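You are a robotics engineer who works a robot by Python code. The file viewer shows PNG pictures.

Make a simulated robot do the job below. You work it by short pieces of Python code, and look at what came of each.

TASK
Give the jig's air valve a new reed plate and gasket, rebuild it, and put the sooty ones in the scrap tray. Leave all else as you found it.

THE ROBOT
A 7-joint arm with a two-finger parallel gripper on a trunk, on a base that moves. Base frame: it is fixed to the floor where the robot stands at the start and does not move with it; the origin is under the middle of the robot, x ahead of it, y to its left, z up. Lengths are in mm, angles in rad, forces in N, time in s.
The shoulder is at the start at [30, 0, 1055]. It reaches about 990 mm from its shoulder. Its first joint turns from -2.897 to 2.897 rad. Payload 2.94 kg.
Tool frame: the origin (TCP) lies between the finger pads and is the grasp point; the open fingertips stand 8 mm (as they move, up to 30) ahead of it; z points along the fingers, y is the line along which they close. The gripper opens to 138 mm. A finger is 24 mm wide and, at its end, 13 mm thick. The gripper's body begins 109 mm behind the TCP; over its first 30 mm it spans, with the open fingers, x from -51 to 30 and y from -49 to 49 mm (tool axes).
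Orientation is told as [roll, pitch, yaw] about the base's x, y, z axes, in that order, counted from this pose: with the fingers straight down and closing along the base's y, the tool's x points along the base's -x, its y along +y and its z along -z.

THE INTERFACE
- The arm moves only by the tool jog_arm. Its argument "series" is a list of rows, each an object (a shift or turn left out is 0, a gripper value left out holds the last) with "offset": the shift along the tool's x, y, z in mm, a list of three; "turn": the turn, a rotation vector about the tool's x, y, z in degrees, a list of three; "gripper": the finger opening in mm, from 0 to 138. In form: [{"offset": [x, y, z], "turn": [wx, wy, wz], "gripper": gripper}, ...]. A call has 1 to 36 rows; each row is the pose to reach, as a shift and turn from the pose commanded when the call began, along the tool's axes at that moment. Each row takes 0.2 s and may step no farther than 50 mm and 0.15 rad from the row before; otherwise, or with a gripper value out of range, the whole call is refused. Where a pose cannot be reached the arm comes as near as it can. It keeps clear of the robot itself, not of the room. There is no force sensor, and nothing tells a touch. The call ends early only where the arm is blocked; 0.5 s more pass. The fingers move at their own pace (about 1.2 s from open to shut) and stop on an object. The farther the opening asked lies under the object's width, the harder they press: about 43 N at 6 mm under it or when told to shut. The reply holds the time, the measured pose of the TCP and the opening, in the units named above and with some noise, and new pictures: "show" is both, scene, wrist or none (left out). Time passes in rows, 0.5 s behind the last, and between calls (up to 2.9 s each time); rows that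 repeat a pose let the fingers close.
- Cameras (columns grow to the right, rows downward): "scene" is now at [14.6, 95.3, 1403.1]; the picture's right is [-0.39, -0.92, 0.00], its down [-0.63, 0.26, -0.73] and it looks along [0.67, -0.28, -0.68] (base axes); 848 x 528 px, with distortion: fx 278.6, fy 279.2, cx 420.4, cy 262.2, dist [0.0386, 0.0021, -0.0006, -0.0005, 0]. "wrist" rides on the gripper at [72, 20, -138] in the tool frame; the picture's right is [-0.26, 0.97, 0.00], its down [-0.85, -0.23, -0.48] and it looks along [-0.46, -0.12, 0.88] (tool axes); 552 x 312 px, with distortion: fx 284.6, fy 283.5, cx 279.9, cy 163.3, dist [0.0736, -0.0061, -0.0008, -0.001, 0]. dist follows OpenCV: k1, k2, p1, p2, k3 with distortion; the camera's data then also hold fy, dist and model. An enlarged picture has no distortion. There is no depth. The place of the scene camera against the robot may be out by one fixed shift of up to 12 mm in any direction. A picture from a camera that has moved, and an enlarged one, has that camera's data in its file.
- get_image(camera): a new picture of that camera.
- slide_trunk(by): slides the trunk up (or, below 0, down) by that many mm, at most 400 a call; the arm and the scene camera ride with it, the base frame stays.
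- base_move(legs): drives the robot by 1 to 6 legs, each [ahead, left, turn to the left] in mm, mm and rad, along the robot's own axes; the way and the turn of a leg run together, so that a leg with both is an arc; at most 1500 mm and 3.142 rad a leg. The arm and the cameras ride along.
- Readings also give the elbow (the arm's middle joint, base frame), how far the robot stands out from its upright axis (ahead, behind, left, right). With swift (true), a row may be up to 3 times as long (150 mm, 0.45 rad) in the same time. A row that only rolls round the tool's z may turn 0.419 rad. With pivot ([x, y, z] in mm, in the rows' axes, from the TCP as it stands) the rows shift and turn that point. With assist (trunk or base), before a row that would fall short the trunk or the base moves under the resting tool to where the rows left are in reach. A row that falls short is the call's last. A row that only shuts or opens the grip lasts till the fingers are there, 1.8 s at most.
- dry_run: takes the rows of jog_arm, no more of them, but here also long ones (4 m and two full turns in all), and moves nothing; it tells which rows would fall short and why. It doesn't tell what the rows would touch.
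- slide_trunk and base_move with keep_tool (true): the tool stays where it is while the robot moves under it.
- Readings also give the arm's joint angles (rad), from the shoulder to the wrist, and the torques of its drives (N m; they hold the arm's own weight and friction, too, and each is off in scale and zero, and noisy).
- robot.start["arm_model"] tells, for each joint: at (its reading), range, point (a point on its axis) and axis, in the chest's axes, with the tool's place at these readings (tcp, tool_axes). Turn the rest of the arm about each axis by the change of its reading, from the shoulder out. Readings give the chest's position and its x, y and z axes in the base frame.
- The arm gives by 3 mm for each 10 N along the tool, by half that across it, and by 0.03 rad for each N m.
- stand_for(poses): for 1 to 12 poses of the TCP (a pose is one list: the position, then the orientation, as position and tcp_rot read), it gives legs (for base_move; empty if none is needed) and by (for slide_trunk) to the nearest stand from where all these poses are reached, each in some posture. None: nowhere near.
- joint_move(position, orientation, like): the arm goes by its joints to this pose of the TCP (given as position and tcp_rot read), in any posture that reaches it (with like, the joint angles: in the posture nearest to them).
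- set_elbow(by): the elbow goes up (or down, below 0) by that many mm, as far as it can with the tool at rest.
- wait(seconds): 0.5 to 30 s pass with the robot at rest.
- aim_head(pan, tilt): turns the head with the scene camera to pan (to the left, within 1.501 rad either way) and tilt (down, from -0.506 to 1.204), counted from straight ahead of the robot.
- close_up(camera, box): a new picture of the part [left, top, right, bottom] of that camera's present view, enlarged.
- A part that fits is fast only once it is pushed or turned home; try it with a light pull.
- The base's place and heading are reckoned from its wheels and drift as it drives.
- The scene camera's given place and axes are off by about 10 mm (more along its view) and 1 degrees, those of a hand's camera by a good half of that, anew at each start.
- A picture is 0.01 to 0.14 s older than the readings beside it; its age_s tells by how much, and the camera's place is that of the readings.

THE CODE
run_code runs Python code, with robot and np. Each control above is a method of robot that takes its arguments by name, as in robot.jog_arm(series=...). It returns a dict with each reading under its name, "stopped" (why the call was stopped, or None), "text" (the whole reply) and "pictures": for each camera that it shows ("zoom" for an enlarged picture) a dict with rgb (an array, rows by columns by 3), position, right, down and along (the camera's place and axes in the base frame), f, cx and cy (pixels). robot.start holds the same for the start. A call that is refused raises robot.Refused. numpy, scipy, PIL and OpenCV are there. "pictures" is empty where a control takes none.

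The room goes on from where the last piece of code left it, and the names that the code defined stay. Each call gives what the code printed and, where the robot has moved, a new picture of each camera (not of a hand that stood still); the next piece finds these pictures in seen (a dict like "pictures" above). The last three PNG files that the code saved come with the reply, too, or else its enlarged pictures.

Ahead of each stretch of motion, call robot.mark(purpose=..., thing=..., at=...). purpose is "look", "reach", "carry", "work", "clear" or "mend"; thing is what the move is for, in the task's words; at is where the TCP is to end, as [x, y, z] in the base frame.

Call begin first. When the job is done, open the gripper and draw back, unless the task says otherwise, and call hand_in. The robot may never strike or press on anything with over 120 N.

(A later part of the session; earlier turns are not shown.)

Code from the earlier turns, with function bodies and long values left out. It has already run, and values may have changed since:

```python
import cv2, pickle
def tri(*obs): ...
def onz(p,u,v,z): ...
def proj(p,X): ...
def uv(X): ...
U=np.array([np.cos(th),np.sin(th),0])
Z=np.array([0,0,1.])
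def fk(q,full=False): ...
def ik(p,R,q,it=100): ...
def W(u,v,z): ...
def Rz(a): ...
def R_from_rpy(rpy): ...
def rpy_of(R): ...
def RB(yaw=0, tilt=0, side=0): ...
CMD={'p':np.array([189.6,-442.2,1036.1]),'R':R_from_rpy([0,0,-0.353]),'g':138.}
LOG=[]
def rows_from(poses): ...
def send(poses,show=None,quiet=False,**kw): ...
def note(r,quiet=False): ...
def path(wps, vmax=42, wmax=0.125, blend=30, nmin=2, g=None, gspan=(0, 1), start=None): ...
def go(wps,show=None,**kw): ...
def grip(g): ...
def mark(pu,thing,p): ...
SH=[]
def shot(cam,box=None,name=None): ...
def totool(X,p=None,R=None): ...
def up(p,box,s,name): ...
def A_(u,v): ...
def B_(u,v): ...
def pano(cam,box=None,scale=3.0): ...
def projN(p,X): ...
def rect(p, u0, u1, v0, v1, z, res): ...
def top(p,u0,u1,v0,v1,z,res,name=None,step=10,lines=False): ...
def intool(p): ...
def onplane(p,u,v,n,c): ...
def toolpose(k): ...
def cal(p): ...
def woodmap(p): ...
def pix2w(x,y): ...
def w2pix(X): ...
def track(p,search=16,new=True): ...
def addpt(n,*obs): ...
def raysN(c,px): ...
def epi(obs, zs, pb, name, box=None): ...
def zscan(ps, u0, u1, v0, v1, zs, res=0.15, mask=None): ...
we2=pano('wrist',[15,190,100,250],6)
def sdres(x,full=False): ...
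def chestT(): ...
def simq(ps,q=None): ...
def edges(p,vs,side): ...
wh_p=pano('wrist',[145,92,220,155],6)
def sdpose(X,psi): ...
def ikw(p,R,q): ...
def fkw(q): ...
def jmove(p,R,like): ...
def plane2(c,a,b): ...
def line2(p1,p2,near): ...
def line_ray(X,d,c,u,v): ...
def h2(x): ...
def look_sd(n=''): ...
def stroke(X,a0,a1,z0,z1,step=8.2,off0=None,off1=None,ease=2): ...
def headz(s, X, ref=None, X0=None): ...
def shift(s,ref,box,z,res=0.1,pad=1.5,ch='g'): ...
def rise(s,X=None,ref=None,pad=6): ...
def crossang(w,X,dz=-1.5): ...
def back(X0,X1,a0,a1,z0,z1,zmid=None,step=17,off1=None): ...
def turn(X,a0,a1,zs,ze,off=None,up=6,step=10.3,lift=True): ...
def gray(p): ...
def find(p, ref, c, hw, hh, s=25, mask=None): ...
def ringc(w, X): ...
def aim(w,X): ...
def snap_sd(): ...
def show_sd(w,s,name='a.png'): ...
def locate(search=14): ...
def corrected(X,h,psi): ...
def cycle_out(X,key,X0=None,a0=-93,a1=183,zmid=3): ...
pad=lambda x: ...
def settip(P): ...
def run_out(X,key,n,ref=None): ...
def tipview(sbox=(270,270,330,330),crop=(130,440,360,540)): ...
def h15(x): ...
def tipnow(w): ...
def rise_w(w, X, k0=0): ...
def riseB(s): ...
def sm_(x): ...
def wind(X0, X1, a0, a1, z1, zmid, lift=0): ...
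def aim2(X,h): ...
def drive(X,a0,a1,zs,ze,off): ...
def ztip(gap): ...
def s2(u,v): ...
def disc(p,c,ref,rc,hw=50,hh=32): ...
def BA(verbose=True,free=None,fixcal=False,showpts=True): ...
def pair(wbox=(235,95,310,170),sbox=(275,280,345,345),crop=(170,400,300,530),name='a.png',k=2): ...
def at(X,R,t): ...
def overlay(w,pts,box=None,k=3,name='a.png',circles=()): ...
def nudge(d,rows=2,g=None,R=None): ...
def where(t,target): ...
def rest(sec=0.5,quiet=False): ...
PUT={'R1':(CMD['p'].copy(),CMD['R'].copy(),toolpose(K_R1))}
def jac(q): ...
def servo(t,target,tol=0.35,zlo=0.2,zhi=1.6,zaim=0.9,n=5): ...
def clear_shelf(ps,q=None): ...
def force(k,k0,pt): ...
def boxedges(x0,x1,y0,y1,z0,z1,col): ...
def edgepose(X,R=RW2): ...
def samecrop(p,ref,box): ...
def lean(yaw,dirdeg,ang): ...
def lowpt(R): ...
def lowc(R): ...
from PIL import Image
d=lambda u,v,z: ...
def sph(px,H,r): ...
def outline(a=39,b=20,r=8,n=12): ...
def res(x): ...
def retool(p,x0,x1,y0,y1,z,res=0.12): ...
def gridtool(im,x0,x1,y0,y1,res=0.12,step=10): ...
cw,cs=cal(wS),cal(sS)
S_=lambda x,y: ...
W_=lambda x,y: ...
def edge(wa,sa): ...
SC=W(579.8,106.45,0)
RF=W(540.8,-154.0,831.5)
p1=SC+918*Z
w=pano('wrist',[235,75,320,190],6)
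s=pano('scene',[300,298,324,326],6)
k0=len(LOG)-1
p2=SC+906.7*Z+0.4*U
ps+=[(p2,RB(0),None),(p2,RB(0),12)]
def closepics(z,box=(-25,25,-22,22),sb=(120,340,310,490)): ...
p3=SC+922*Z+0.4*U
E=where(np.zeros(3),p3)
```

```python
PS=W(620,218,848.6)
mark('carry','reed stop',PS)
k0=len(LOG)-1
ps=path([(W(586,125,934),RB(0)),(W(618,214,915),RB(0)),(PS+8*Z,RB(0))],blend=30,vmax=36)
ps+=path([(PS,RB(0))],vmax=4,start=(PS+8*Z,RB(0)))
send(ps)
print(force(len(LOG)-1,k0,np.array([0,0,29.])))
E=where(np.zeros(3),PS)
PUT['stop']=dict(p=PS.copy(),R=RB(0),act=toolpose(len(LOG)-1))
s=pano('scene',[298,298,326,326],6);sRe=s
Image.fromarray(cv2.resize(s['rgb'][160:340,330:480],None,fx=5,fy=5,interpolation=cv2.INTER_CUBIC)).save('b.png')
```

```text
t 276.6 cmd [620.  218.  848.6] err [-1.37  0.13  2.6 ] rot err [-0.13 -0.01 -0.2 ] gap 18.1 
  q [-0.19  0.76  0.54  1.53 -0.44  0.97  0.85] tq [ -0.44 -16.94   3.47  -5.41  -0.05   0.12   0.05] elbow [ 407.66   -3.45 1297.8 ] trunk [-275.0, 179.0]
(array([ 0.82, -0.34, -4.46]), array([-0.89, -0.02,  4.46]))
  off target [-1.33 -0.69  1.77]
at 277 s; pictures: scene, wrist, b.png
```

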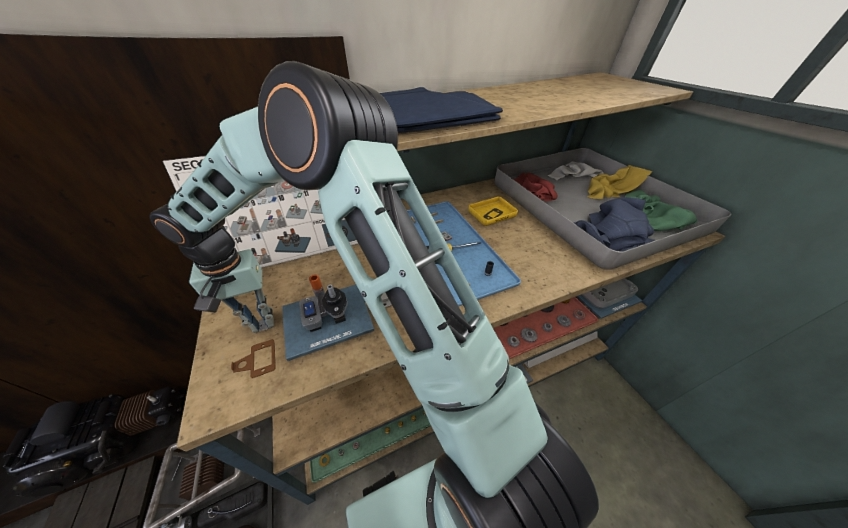

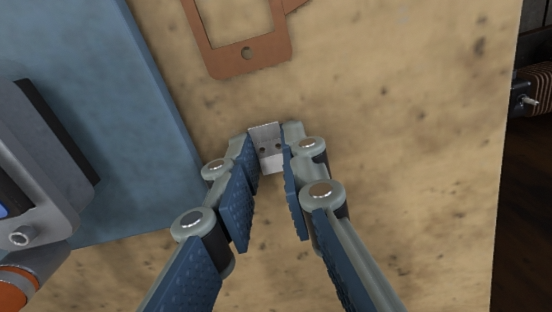

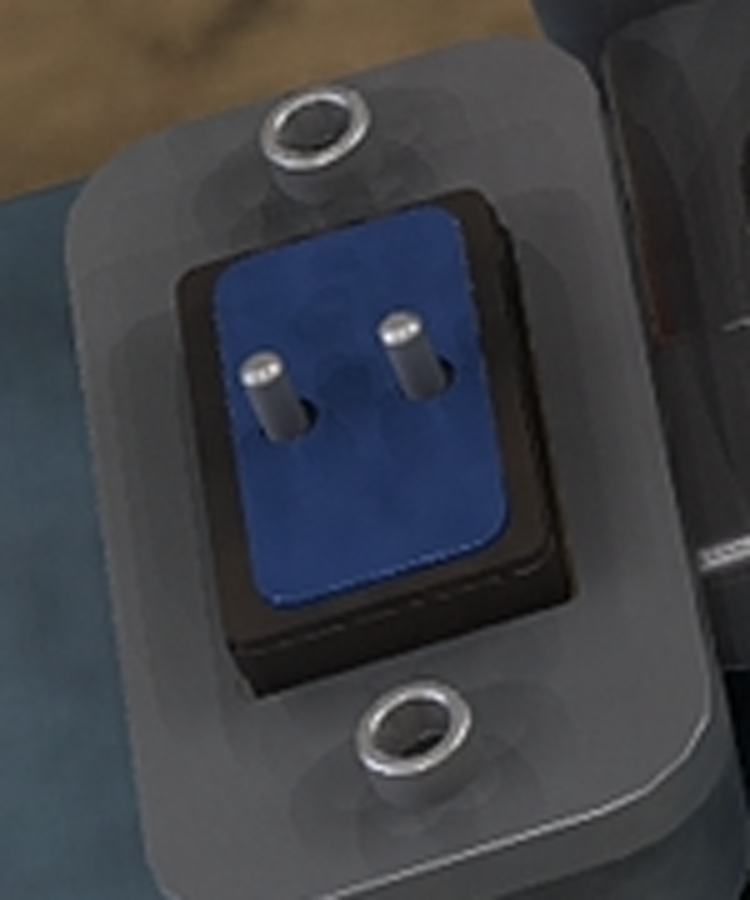

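```python
mark('clear','reed stop',PS+50*Z)
send([(PS-0.8*Z,RB(0),None),(PS-0.8*Z,RB(0),25),(PS,RB(0),25)],quiet=True)
p1=SC+918*Z+0.4*U
mark('reach','reed',SC+908*Z)
ps=path([(W(618,214,925),RB(0)),(W(582,110,940),RB(0)),(p1,RB(0))],blend=30,vmax=36,g=21,gspan=(0.5,1))
print([np.round(uv(p[0])).tolist() for p in ps])
send(ps)
E=where(np.zeros(3),p1)
wR0,sR0=closepics(uv(E)[2]-880.2)
```

```text
[[620.0, 218.0, 857.0], [619.0, 216.0, 884.0], [617.0, 210.0, 915.0], [609.0, 187.0, 929.0], [597.0, 155.0, 934.0], [585.0, 119.0, 937.0], [581.0, 108.0, 927.0], [580.0, 106.0, 918.0]]
t 279.6 cmd [580.2  106.45 918.  ] err [0.07 0.18 3.1 ] rot err [-0.04 -0.11 -0.08] gap 21.3 
  q [ 0.1   0.45  0.61  1.82 -0.31  0.96  0.65] tq [ -0.45 -12.59   2.45  -5.83  -0.16   0.15   0.06] elbow [ 330.35  -69.29 1367.7 ] trunk [-275.0, 179.0]
  off target [-1.1  -0.17  2.7 ]
at 280 s; pictures: scene, wrist, a.png
```

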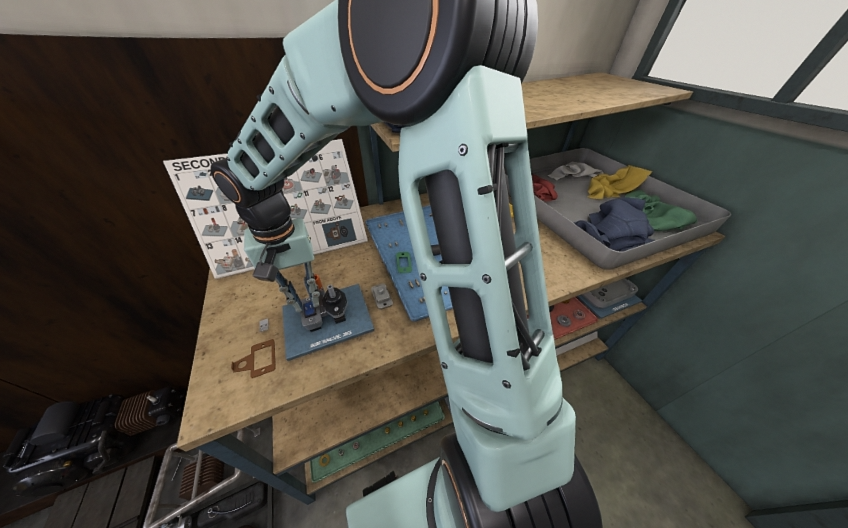

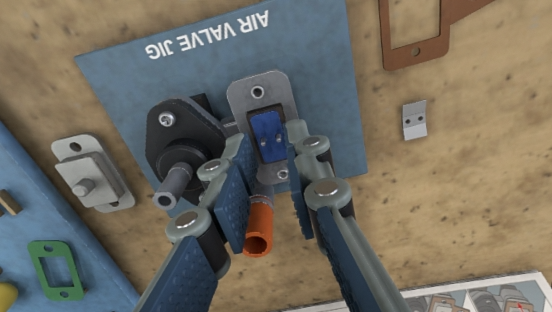

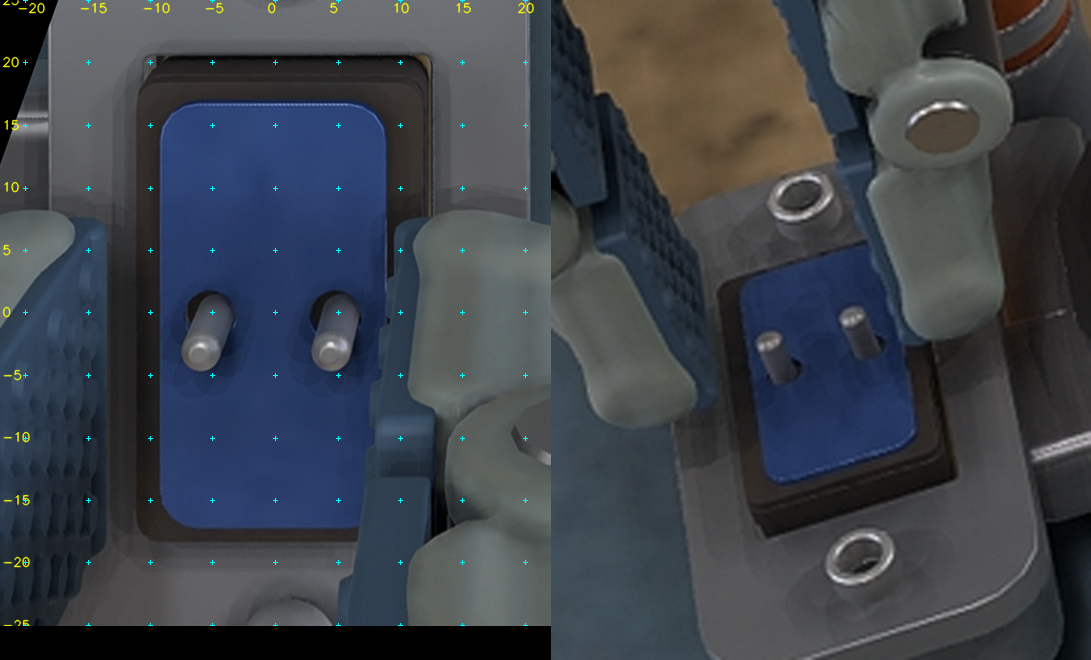

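```python
k0=len(LOG)-1
p2=SC+905.8*Z+0.8*U
ps=path([(p2,RB(0))],vmax=4.5)
ps+=[(p2,RB(0),None),(p2,RB(0),16)]
send(ps)
print(force(len(LOG)-1,k0,np.array([0,0,29.])))
E=where(np.zeros(3),p2)
wR1,sR1=closepics(uv(E)[2]-880.2)
```

```text
t 281.4 cmd [580.6  106.45 905.8 ] err [-0.29 -1.09  3.5 ] rot err [ 0.12 -0.35 -0.14] gap 13.5 
  q [ 0.09  0.47  0.6   1.83 -0.32  0.93  0.65] tq [  0.06 -10.66   1.99  -3.94  -0.12  -0.09   0.04] elbow [ 334.63  -69.64 1362.6 ] trunk [-275.0, 179.0]
(array([-0.54, -0.06,  6.2 ]), array([ 0.46, -0.22, -6.2 ]))
  off target [-0.99  0.08  3.06]
at 281 s; pictures: scene, wrist, a.png
```

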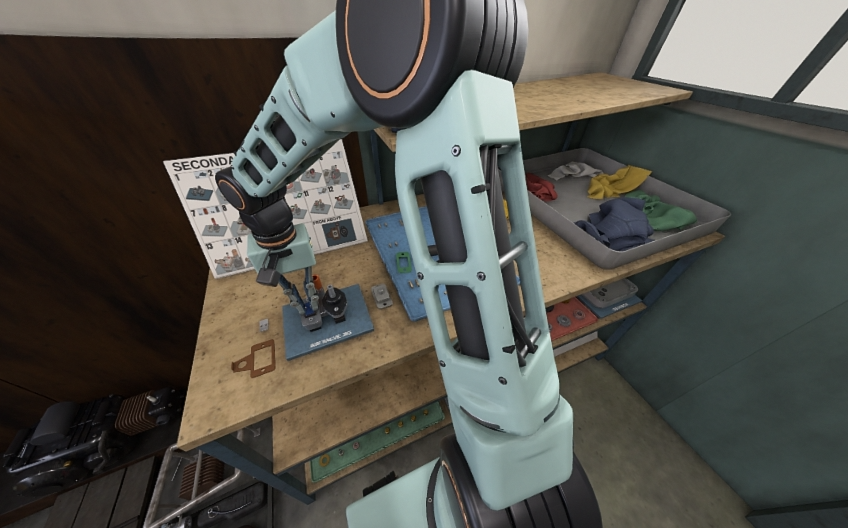

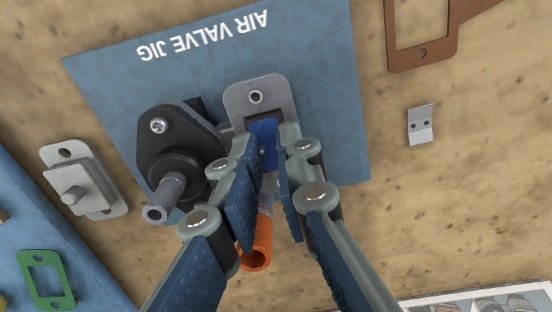

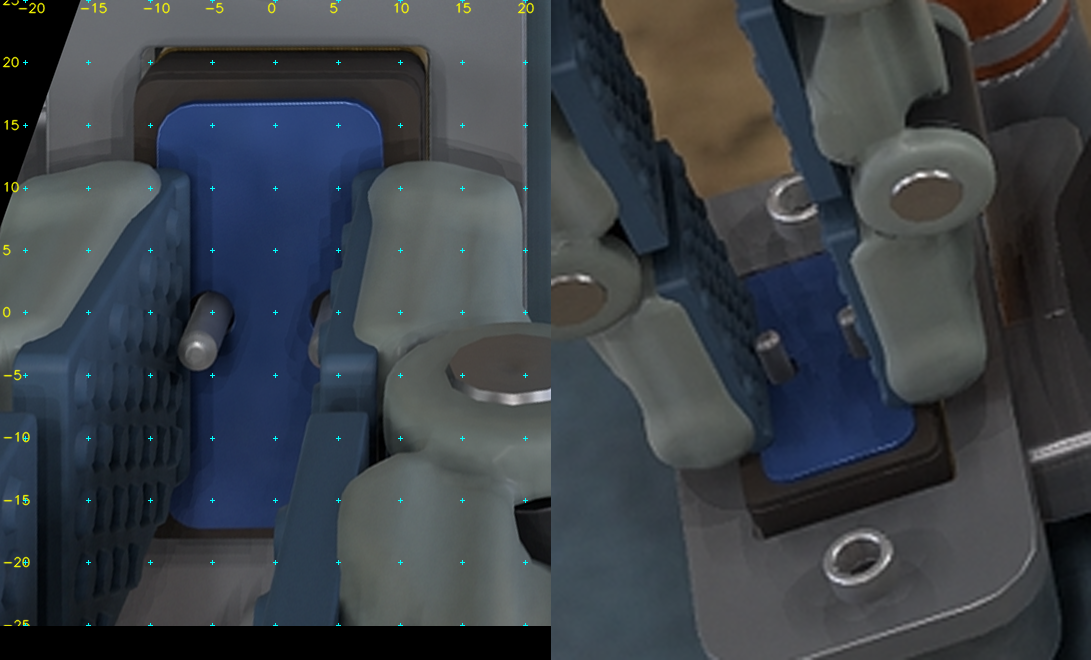

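```python
p3=SC+912.5*Z+0.8*U
send(path([(p3,RB(0))],vmax=4))
E=where(np.zeros(3),p3)
wR2,sR2=closepics(uv(E)[2]-880.2)
Image.fromarray(cv2.resize(wR2['rgb'][180:420,20:420],None,fx=3,fy=3,interpolation=cv2.INTER_CUBIC)).save('b.png')
```

```text
t 282.7 cmd [580.6  106.45 912.5 ] err [-1.18  0.18  0.9 ] rot err [ 0.16 -0.24 -0.14] gap 16.3 
  q [ 0.09  0.46  0.6   1.83 -0.32  0.94  0.65] tq [ -0.08 -13.11   2.72  -5.4   -0.07   0.07   0.04] elbow [ 332.08  -70.25 1361.1 ] trunk [-275.0, 179.0]
  off target [-0.9  -0.47  0.6 ]
at 283 s; pictures: scene, wrist, a.png, b.png
```

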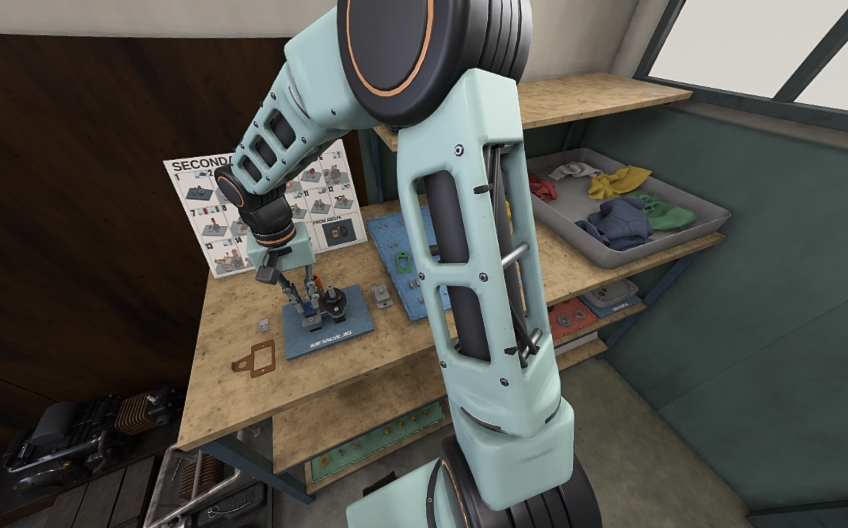

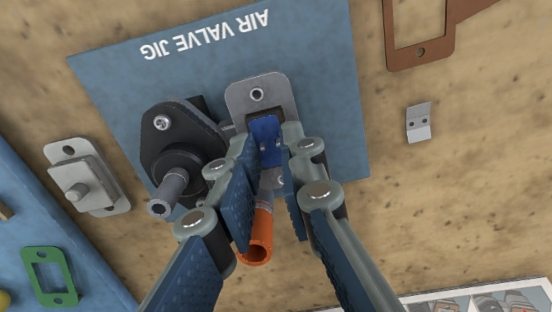

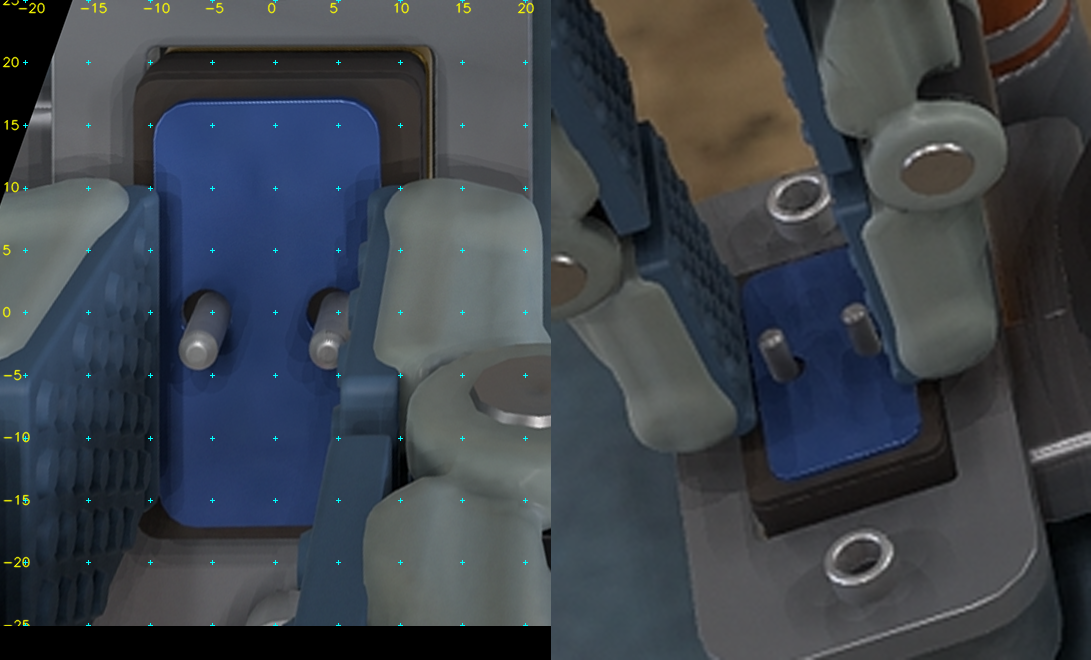

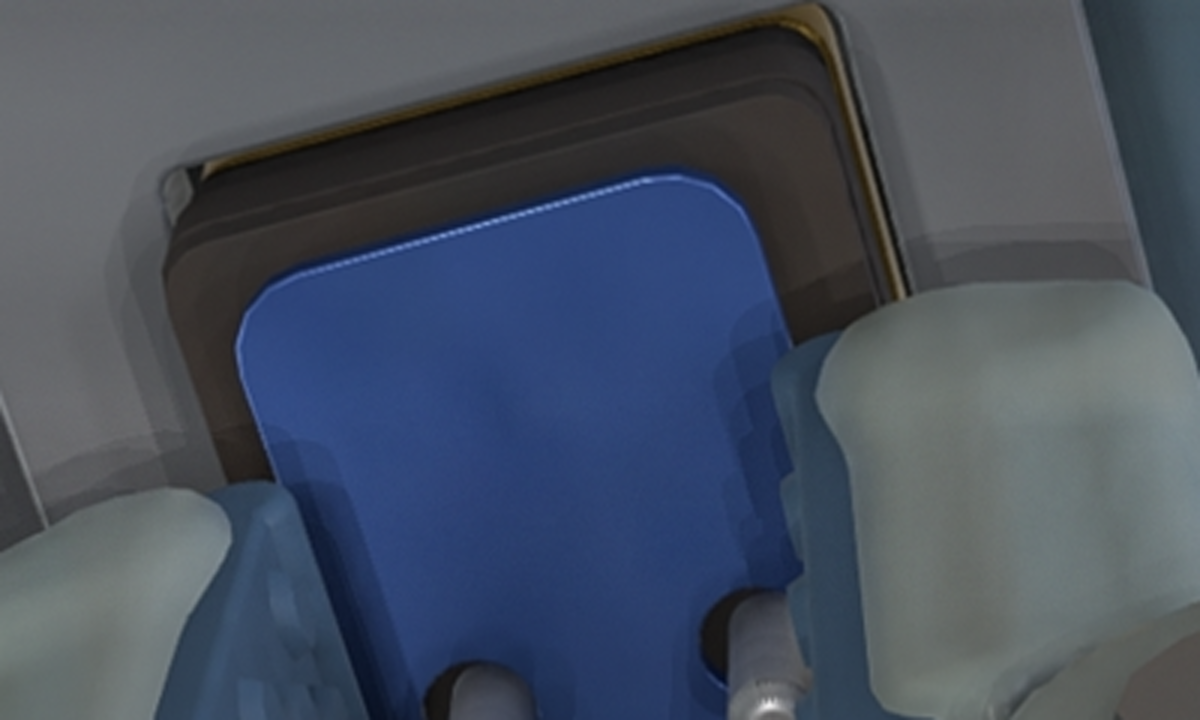

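```python
k0=len(LOG)-1
mark('mend','reed',SC+908*Z)
p2=SC+907.2*Z+0.8*U
ps=[(CMD['p'],RB(0),21)]+path([(p2,RB(0))],vmax=3)
ps+=[(p2,RB(0),None),(p2,RB(0),17.4)]
send(ps)
print(force(len(LOG)-1,k0,np.array([0,0,29.])))
E=where(np.zeros(3),p2)
wR3,sR3=closepics(uv(E)[2]-880.4)
Image.fromarray(cv2.resize(wR3['rgb'][180:420,20:420],None,fx=3,fy=3,interpolation=cv2.INTER_CUBIC)).save('b.png')
```

```text
t 289.3 cmd [580.6  106.45 907.2 ] err [-2.08 -1.43  2.3 ] rot err [ 0.16 -0.24 -0.14] gap 15.2 
  q [ 0.09  0.47  0.6   1.84 -0.32  0.93  0.65] tq [ -0.12 -12.19   2.5   -4.83  -0.07   0.04   0.01] elbow [ 331.45  -67.08 1362.7 ] trunk [-275.0, 179.0]
(array([-0.11, -0.03,  2.21]), array([ 0.09, -0.06, -2.21]))
  off target [-1.32 -0.42  2.  ]
at 289 s; pictures: scene, wrist, a.png, b.png
```

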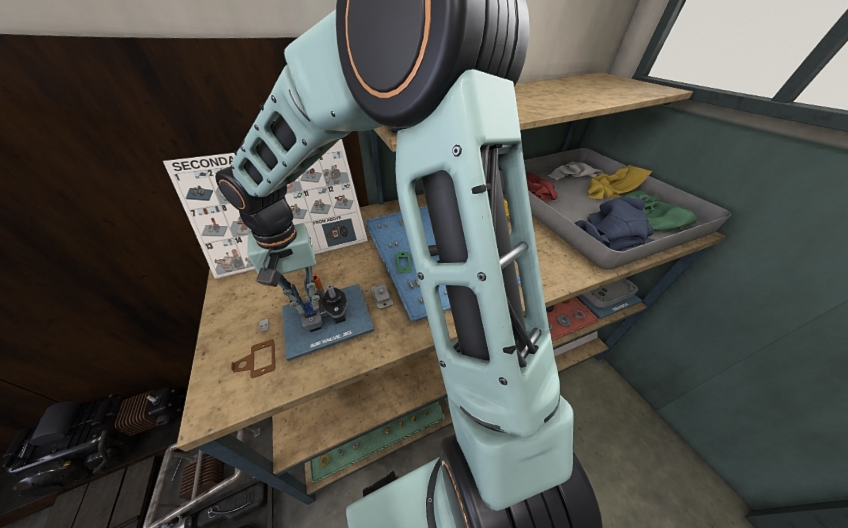

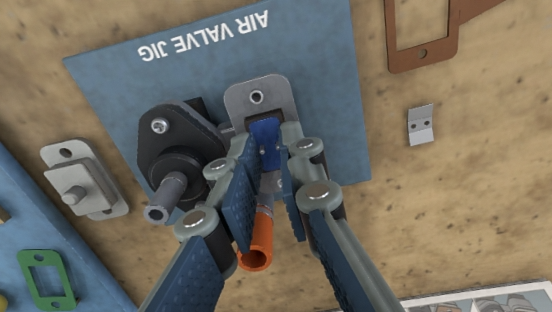

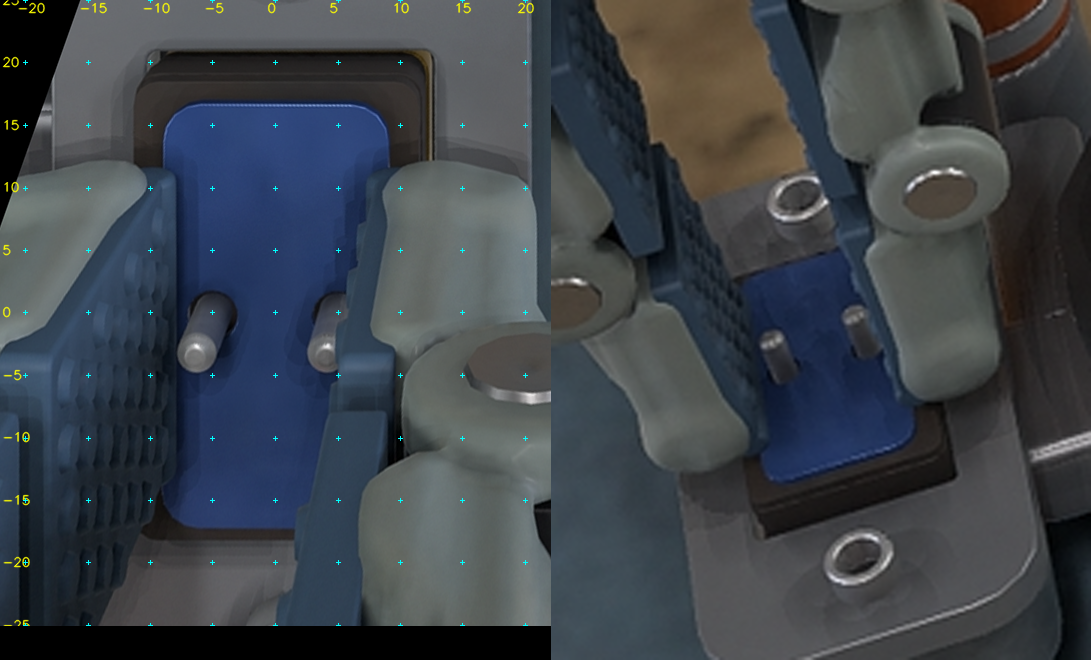

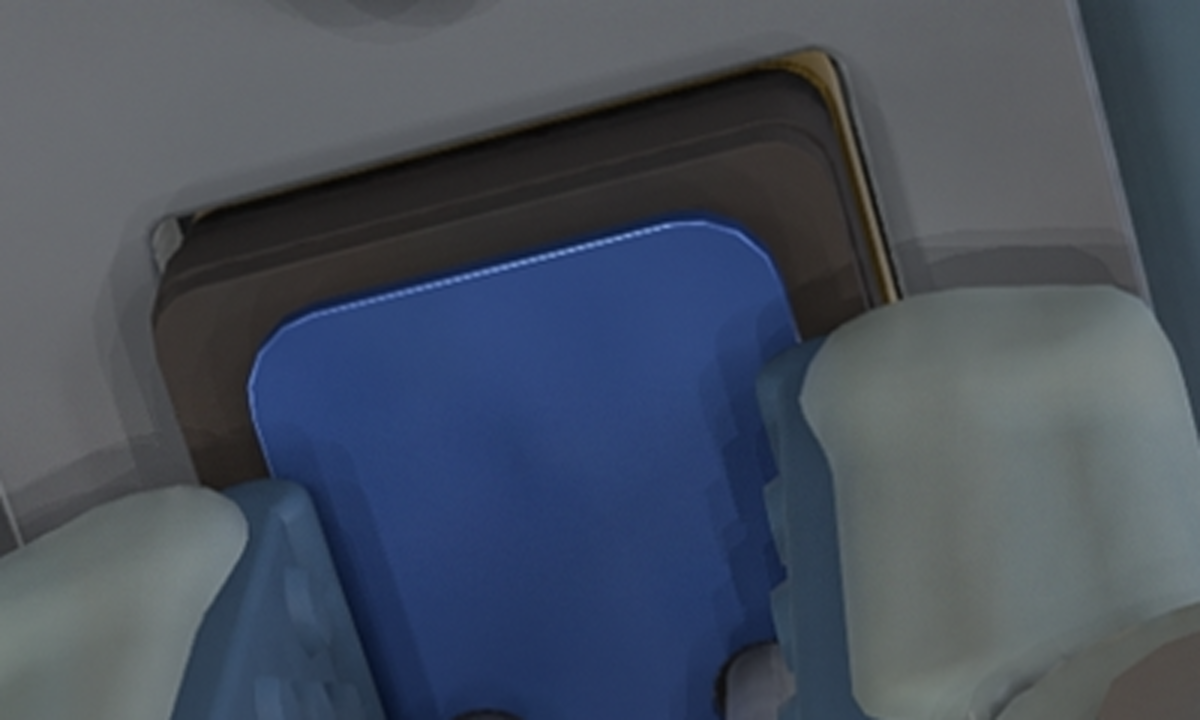

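```python
ss=[pano('scene',[300,298,324,326],6) for _ in range(6)];ww=[pano('wrist',[235,100,320,150],6) for _ in range(4)]
s=dict(ss[0]);s['rgb']=np.mean([x['rgb'] for x in ss],0).astype(np.uint8);w=dict(ww[0]);w['rgb']=np.mean([x['rgb'] for x in ww],0).astype(np.uint8)
gam=lambda im,g=0.7:(np.clip(im/255.,0,1)**g*255).astype(np.uint8)
Image.fromarray(cv2.resize(gam(s['rgb'][215:305,330:470]),None,fx=8,fy=8,interpolation=cv2.INTER_CUBIC)).save('a.png')
Image.fromarray(cv2.resize(gam(w['rgb'][40:280,0:440]),None,fx=3,fy=3,interpolation=cv2.INTER_CUBIC)).save('b.png')
print(w['rgb'].shape)
```

```text
(315, 552, 3)
at 289 s; pictures: a.png, b.png
```

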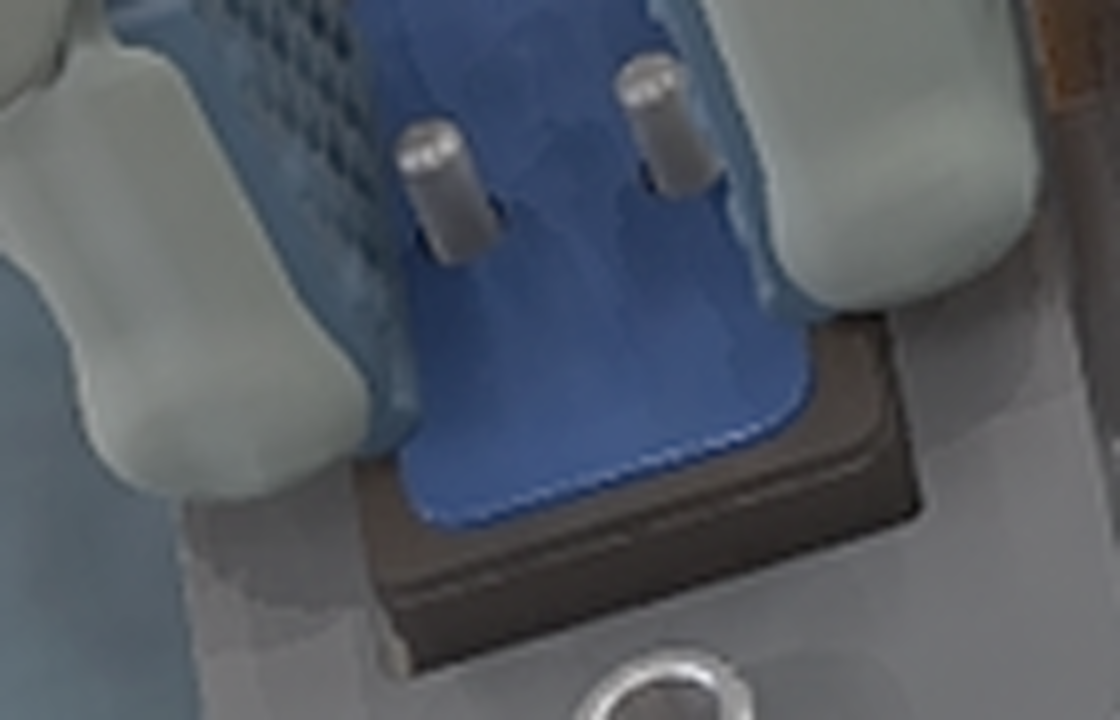

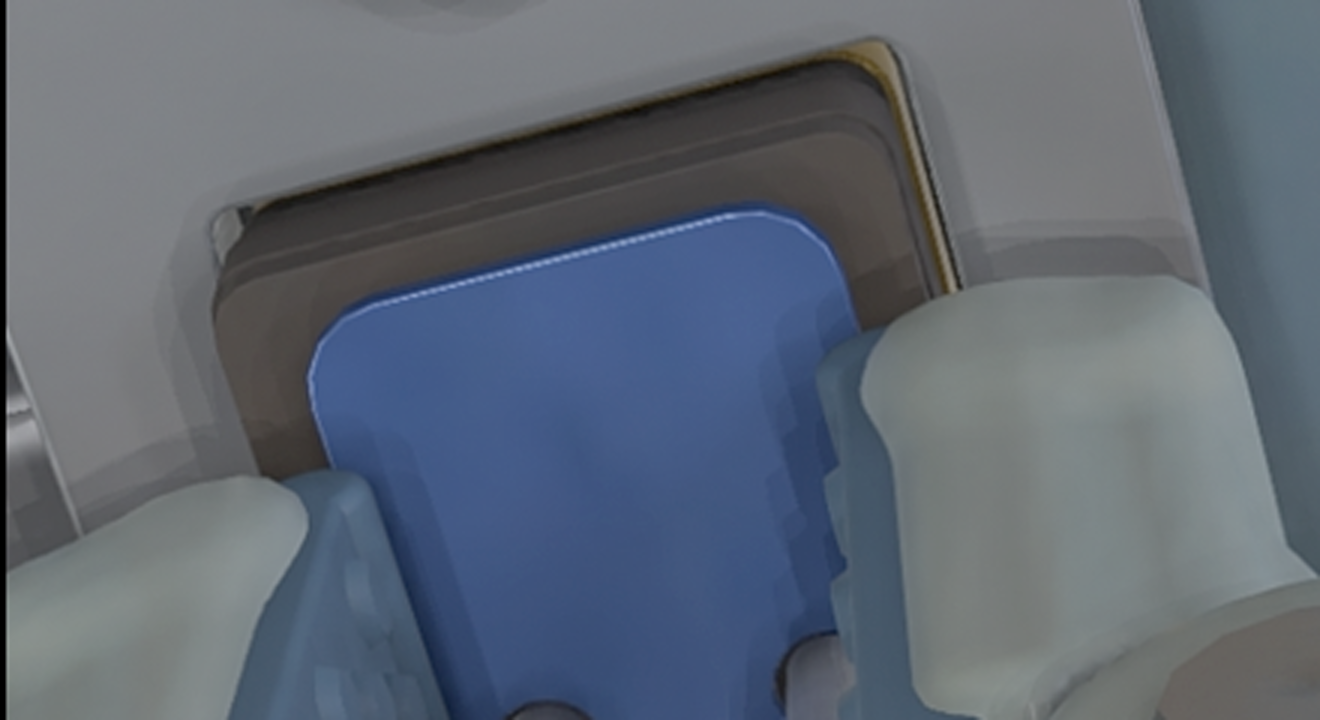

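```python
cw,cs=cal(w),cal(s)
S_=lambda x,y:(330+(x+.5)/8-.5,215+(y+.5)/8-.5)
W_=lambda x,y:(0+(x+.5)/3-.5,40+(y+.5)/3-.5)
print('reed top edge',edge((560,256),(620,470)),'reed bottom',edge((558,247),(622,484)))
print('plate top edge',edge((560,203),(625,522)),'2nd line',edge((557,186),(628,540)))
print('pad +v',edge((860,335),(400,447)),'pad -v',edge((330,470),(808,322)))
print('grey +v',edge((975,284),(270,490)),'grey -v',edge((195,484),(925,303)))
print('pins',uv(tri((cw,*W_(820,700)),(cs,*S_(430,145)))[0]))
print(uv(toolpose(len(LOG)-1)[0]))
Image.fromarray(w['rgb'][::4,::4]).save('a.png')
```

```text
reed top edge [562.74 880.23] reed bottom [562.77 879.21]
plate top edge [561.85 877.65] 2nd line [561.57 876.69]
pad +v [567.88 880.3 ] pad -v [567.79 880.45]
grey +v [566.8  881.33] grey -v [567.28 879.9 ]
pins [576.76 110.97 889.07]
[579.28 106.03 909.2 ]
at 289 s; pictures: a.png
```

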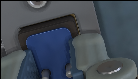

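```python
p3=SC+912*Z+0.8*U
ps=path([(p3,RB(0))],vmax=4)+[(p3,RB(0),19.3)]
send(ps)
kf=len(LOG)-1
E=where(np.zeros(3),p3)
def reedpic(name='a.png',z=880.3,box=(-20,22,-16,16),res=0.06):
    tp=uv(toolpose(len(LOG)-1)[0]);w=pano('wrist',[235,100,320,190],6)
    s=pano('scene',[300,298,324,326],6);b=cv2.resize(gam(s['rgb'][190:310,330:470]),None,fx=5,fy=5,interpolation=cv2.INTER_CUBIC)
    a=gridtool(gam(retool(w,*box,tp[2]-z,res)),*box,res,5);Hh=max(a.shape[0],b.shape[0]);pad=lambda x:np.pad(x,((0,Hh-x.shape[0]),(0,0),(0,0)))
    Image.fromarray(np.hstack([pad(a),pad(b)])).save(name);return w,s
w,s=reedpic()
```

```text
t 290.5 cmd [580.6  106.45 912.  ] err [-1.11 -0.01  0.7 ] rot err [ 0.16 -0.24 -0.14] gap 19.0 
  q [ 0.09  0.46  0.6   1.83 -0.32  0.94  0.65] tq [ -0.1  -13.3    2.64  -5.22  -0.07   0.1    0.01] elbow [ 331.38  -68.91 1365.  ] trunk [-275.0, 179.0]
  off target [-1.05 -0.18  1.31]
at 291 s; pictures: scene, wrist, a.png
```

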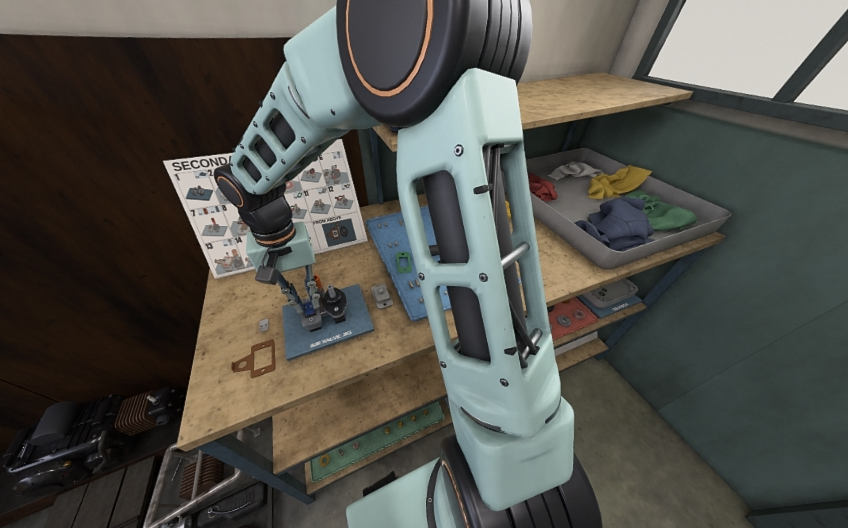

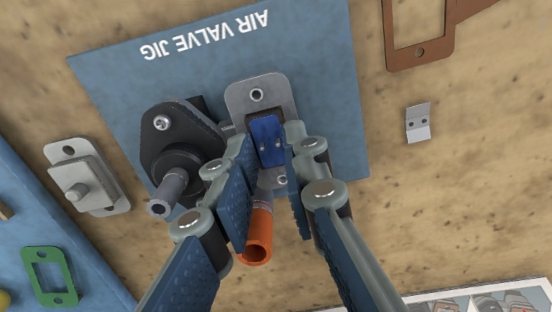

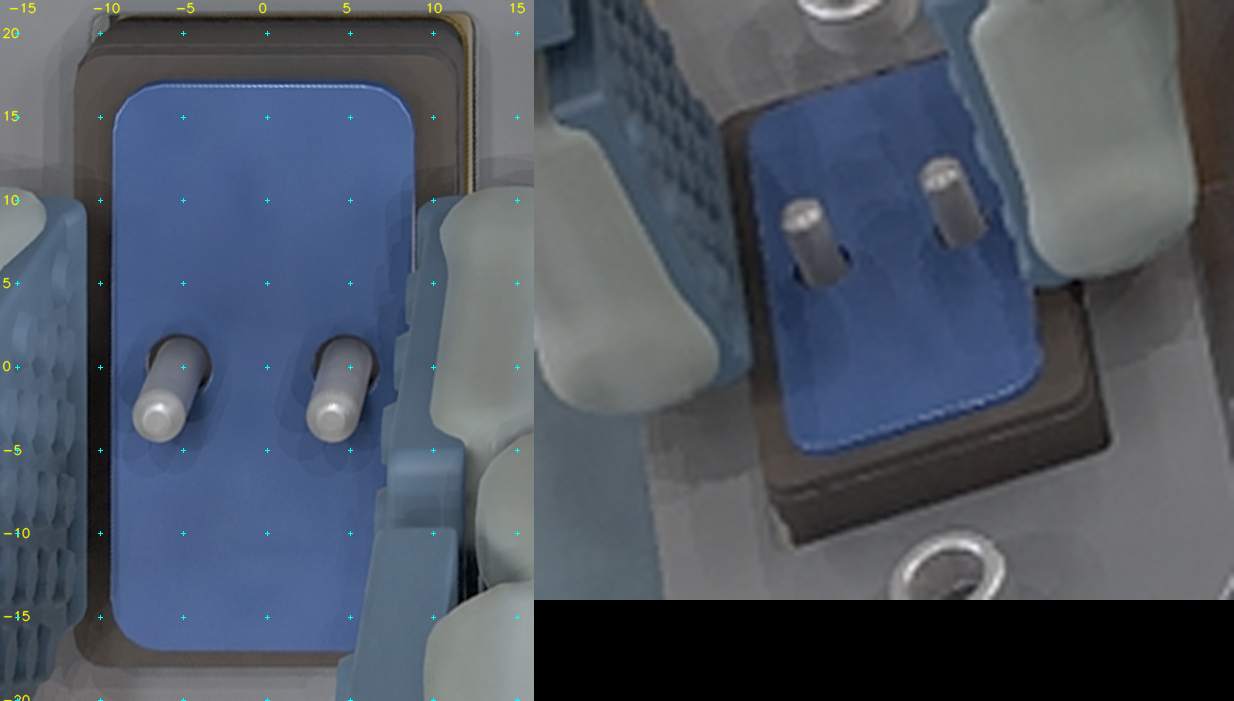

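```python
p2=SC+906.8*Z+0.8*U
send(path([(p2,RB(0))],vmax=2))
print(force(len(LOG)-1,kf,np.array([0,0,29.])))
E=where(np.zeros(3),p2);print(uv(E))
w,s=reedpic()
```

```text
t 291.6 cmd [580.6  106.45 906.8 ] err [-0.54 -0.12  2.9 ] rot err [ 0.16 -0.24 -0.14] gap 19.0 
  q [ 0.09  0.47  0.59  1.84 -0.32  0.93  0.65] tq [ -0.66 -12.56   2.28  -4.53  -0.1   -0.05   0.07] elbow [ 333.89  -66.18 1363.3 ] trunk [-275.0, 179.0]
(array([-0.42, -0.23,  2.63]), array([ 0.31, -0.35, -2.63]))
  off target [-1.34 -0.11  1.82]
[579.26 106.34 908.62]
at 292 s; pictures: scene, wrist, a.png
```

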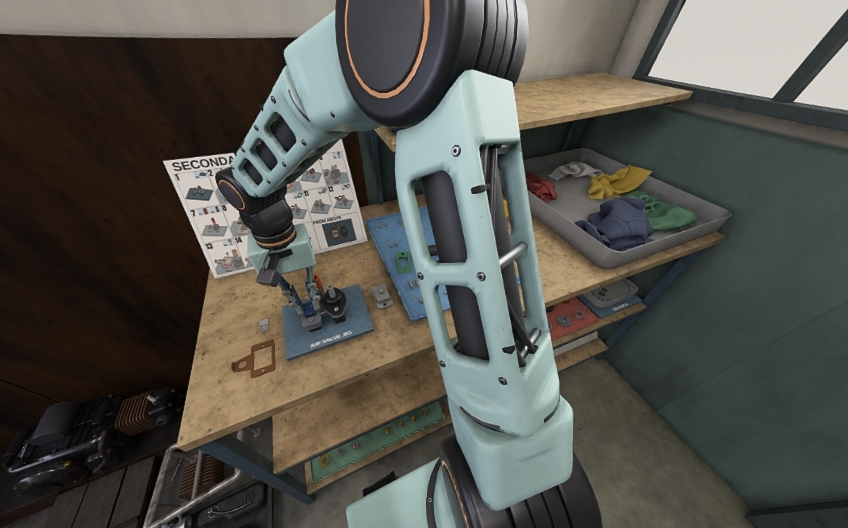

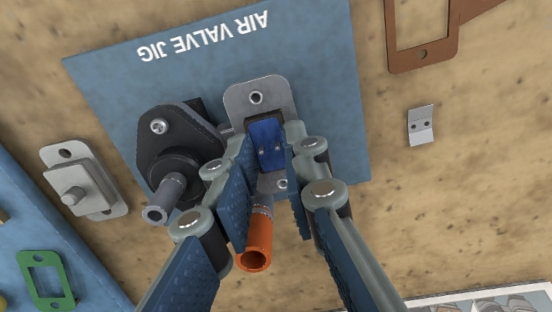

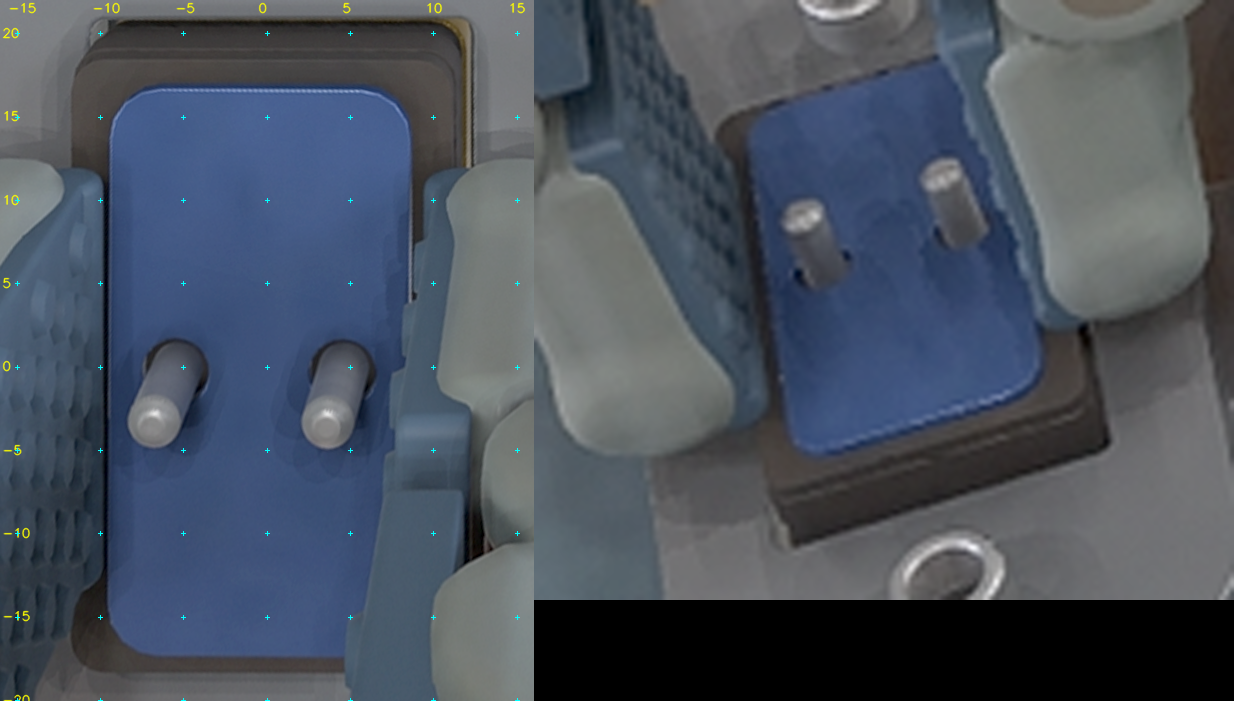

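```python
mark('work','pinch the reed',p2)
send([(p2,RB(0),16.25)])
print(force(len(LOG)-1,kf,np.array([0,0,29.])))
E=where(np.zeros(3),p2);print(uv(E))
w,s=reedpic()
```

```text
t 296.8 cmd [580.6  106.45 906.8 ] err [-0.7   0.04  2.1 ] rot err [ 0.12 -0.35 -0.14] gap 13.9 
  q [ 0.09  0.47  0.59  1.84 -0.32  0.93  0.65] tq [  0.29 -11.79   2.12  -4.32  -0.16   0.18   0.03] elbow [ 332.5   -67.33 1366.9 ] trunk [-275.0, 179.0]
(array([0.07, 0.51, 3.32]), array([ 0.1 ,  0.51, -3.31]))
  off target [-1.83 -0.66  2.25]
[578.77 105.79 909.05]
at 297 s; pictures: scene, wrist, a.png
```

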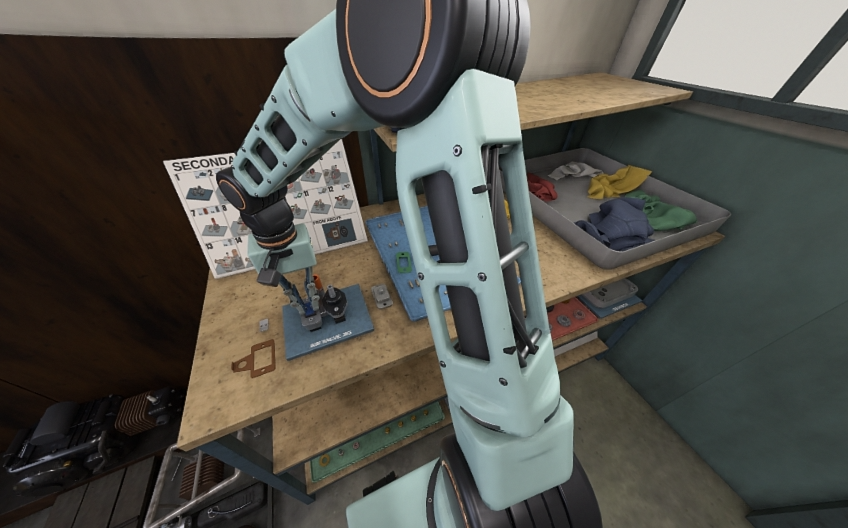

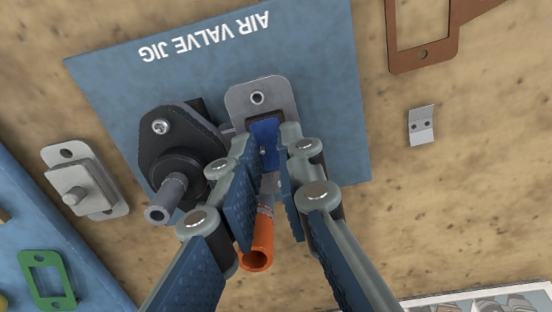

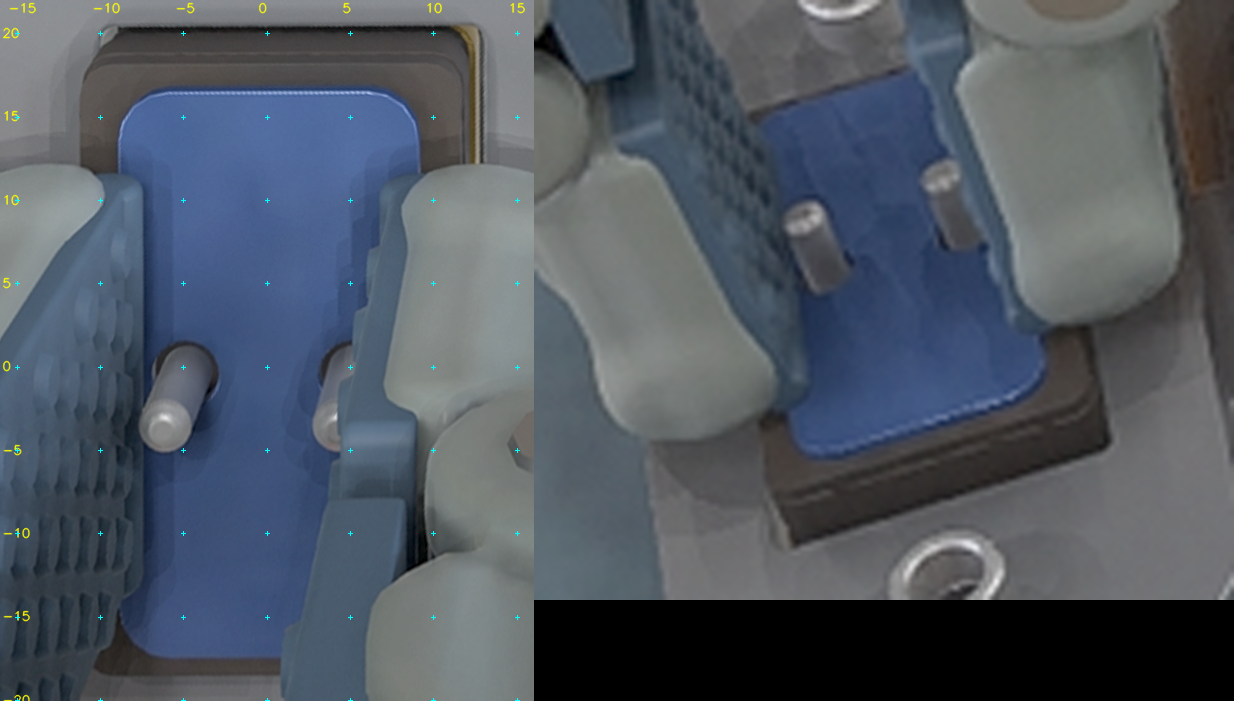

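```python
for n in ('we1','we2','wf_p','wh_p','Pi','wg1','wf_g'):
    p=globals()[n];print(n,p['log'],round(p['f']),uv(cal(p)['position']),p['rgb'].shape)
im1=top(cal(we2),715,770,-350,-296,832,0.09)
im2=top(cal(wh_p),715,770,-350,-296,832,0.09)
Image.fromarray(gam(np.hstack([im1,im2]))).save('a.png')
best=[]
for p in SH:
    if p['cam']!='wrist' or 'dist' in p and p['dist'] is not None: continue
    c=cal(p);q=projN(c,np.array([W(540,-290,830),W(655,-290,830)]))
    ok=[(0<x[0]<p['rgb'].shape[1] and 0<x[1]<p['rgb'].shape[0]) for x in q]
    if any(ok): best.append((p['id'],p['log'],round(p['f']),ok,np.round(uv(c['position'])).tolist()))
for b_ in best: print(b_)
```

```text
we1 63 1724 [ 550.1  -195.81  994.91] (421, 553, 3)
we2 5 1747 [ 536.86 -428.61 1020.09] (361, 552, 3)
wf_p 7 1733 [ 574.06 -414.23 1079.29] (363, 552, 3)
wh_p 9 1720 [ 675.65 -142.1   961.18] (380, 552, 3)
Pi 10 868 [ 470.   -271.57 1249.38] (938, 1625, 3)
wg1 63 1720 [ 550.1  -195.81  994.91] (692, 570, 3)
wf_g 7 1724 [ 574.06 -414.23 1079.29] (362, 570, 3)
(5, 1, 393, [np.True_, np.True_], [461.0, 55.0, 1189.0])
(10, 2, 868, [np.False_, np.True_], [503.0, 127.0, 1136.0])
(28, 5, 868, [np.True_, np.True_], [537.0, -429.0, 1020.0])
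(33, 7, 868, [np.True_, np.True_], [574.0, -414.0, 1079.0])
(37, 8, 868, [np.True_, np.True_], [672.0, -155.0, 1024.0])
(41, 9, 868, [np.True_, np.True_], [676.0, -142.0, 961.0])
(47, 10, 868, [np.False_, np.True_], [470.0, -272.0, 1249.0])
(50, 11, 868, [np.True_, np.True_], [601.0, 214.0, 1171.0])
(64, 17, 579, [np.True_, np.True_], [582.0, 220.0, 1167.0])
(69, 19, 579, [np.True_, np.True_], [583.0, 218.0, 1167.0])
(77, 21, 579, [np.True_, np.True_], [581.0, 223.0, 1168.0])
(82, 23, 579, [np.True_, np.True_], [580.0, 222.0, 1168.0])
(90, 25, 579, [np.True_, np.True_], [657.0, 213.0, 1170.0])
(100, 27, 579, [np.True_, np.True_], [720.0, 146.0, 1169.0])
(109, 30, 579, [np.True_, np.True_], [638.0, 219.0, 1168.0])
(114, 32, 579, [np.True_, np.True_], [638.0, 220.0, 1168.0])
(119, 34, 579, [np.True_, np.True_], [639.0, 219.0, 1169.0])
(130, 37, 579, [np.False_, np.True_], [497.0, 137.0, 1171.0])
(134, 40, 579, [np.True_, np.True_], [678.0, -140.0, 960.0])
(136, 41, 333, [np.True_, np.True_], [677.0, -140.0, 1020.0])
(146, 45, 579, [np.False_, np.True_], [556.0, -283.0, 1004.0])
(148, 46, 579, [np.False_, np.True_], [558.0, -283.0, 1001.0])
(150, 47, 579, [np.False_, np.True_], [559.0, -283.0, 1001.0])
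(151, 48, 579, [np.False_, np.True_], [559.0, -283.0, 1000.0])
(153, 49, 579, [np.False_, np.True_], [558.0, -283.0, 999.0])
(155, 50, 579, [np.False_, np.True_], [558.0, -282.0, 995.0])
(174, 58, 579, [np.True_, np.True_], [550.0, -194.0, 1002.0])
(175, 59, 579, [np.True_, np.True_], [549.0, -196.0, 1000.0])
(176, 60, 579, [np.True_, np.True_], [549.0, -196.0, 1001.0])
(177, 61, 579, [np.True_, np.True_], [550.0, -195.0, 1001.0])
(179, 62, 579, [np.True_, np.True_], [550.0, -196.0, 997.0])
(181, 63, 579, [np.True_, np.True_], [550.0, -196.0, 995.0])
(244, 83, 579, [np.False_, np.True_], [532.0, -37.0, 994.0])
at 297 s; pictures: a.png
```

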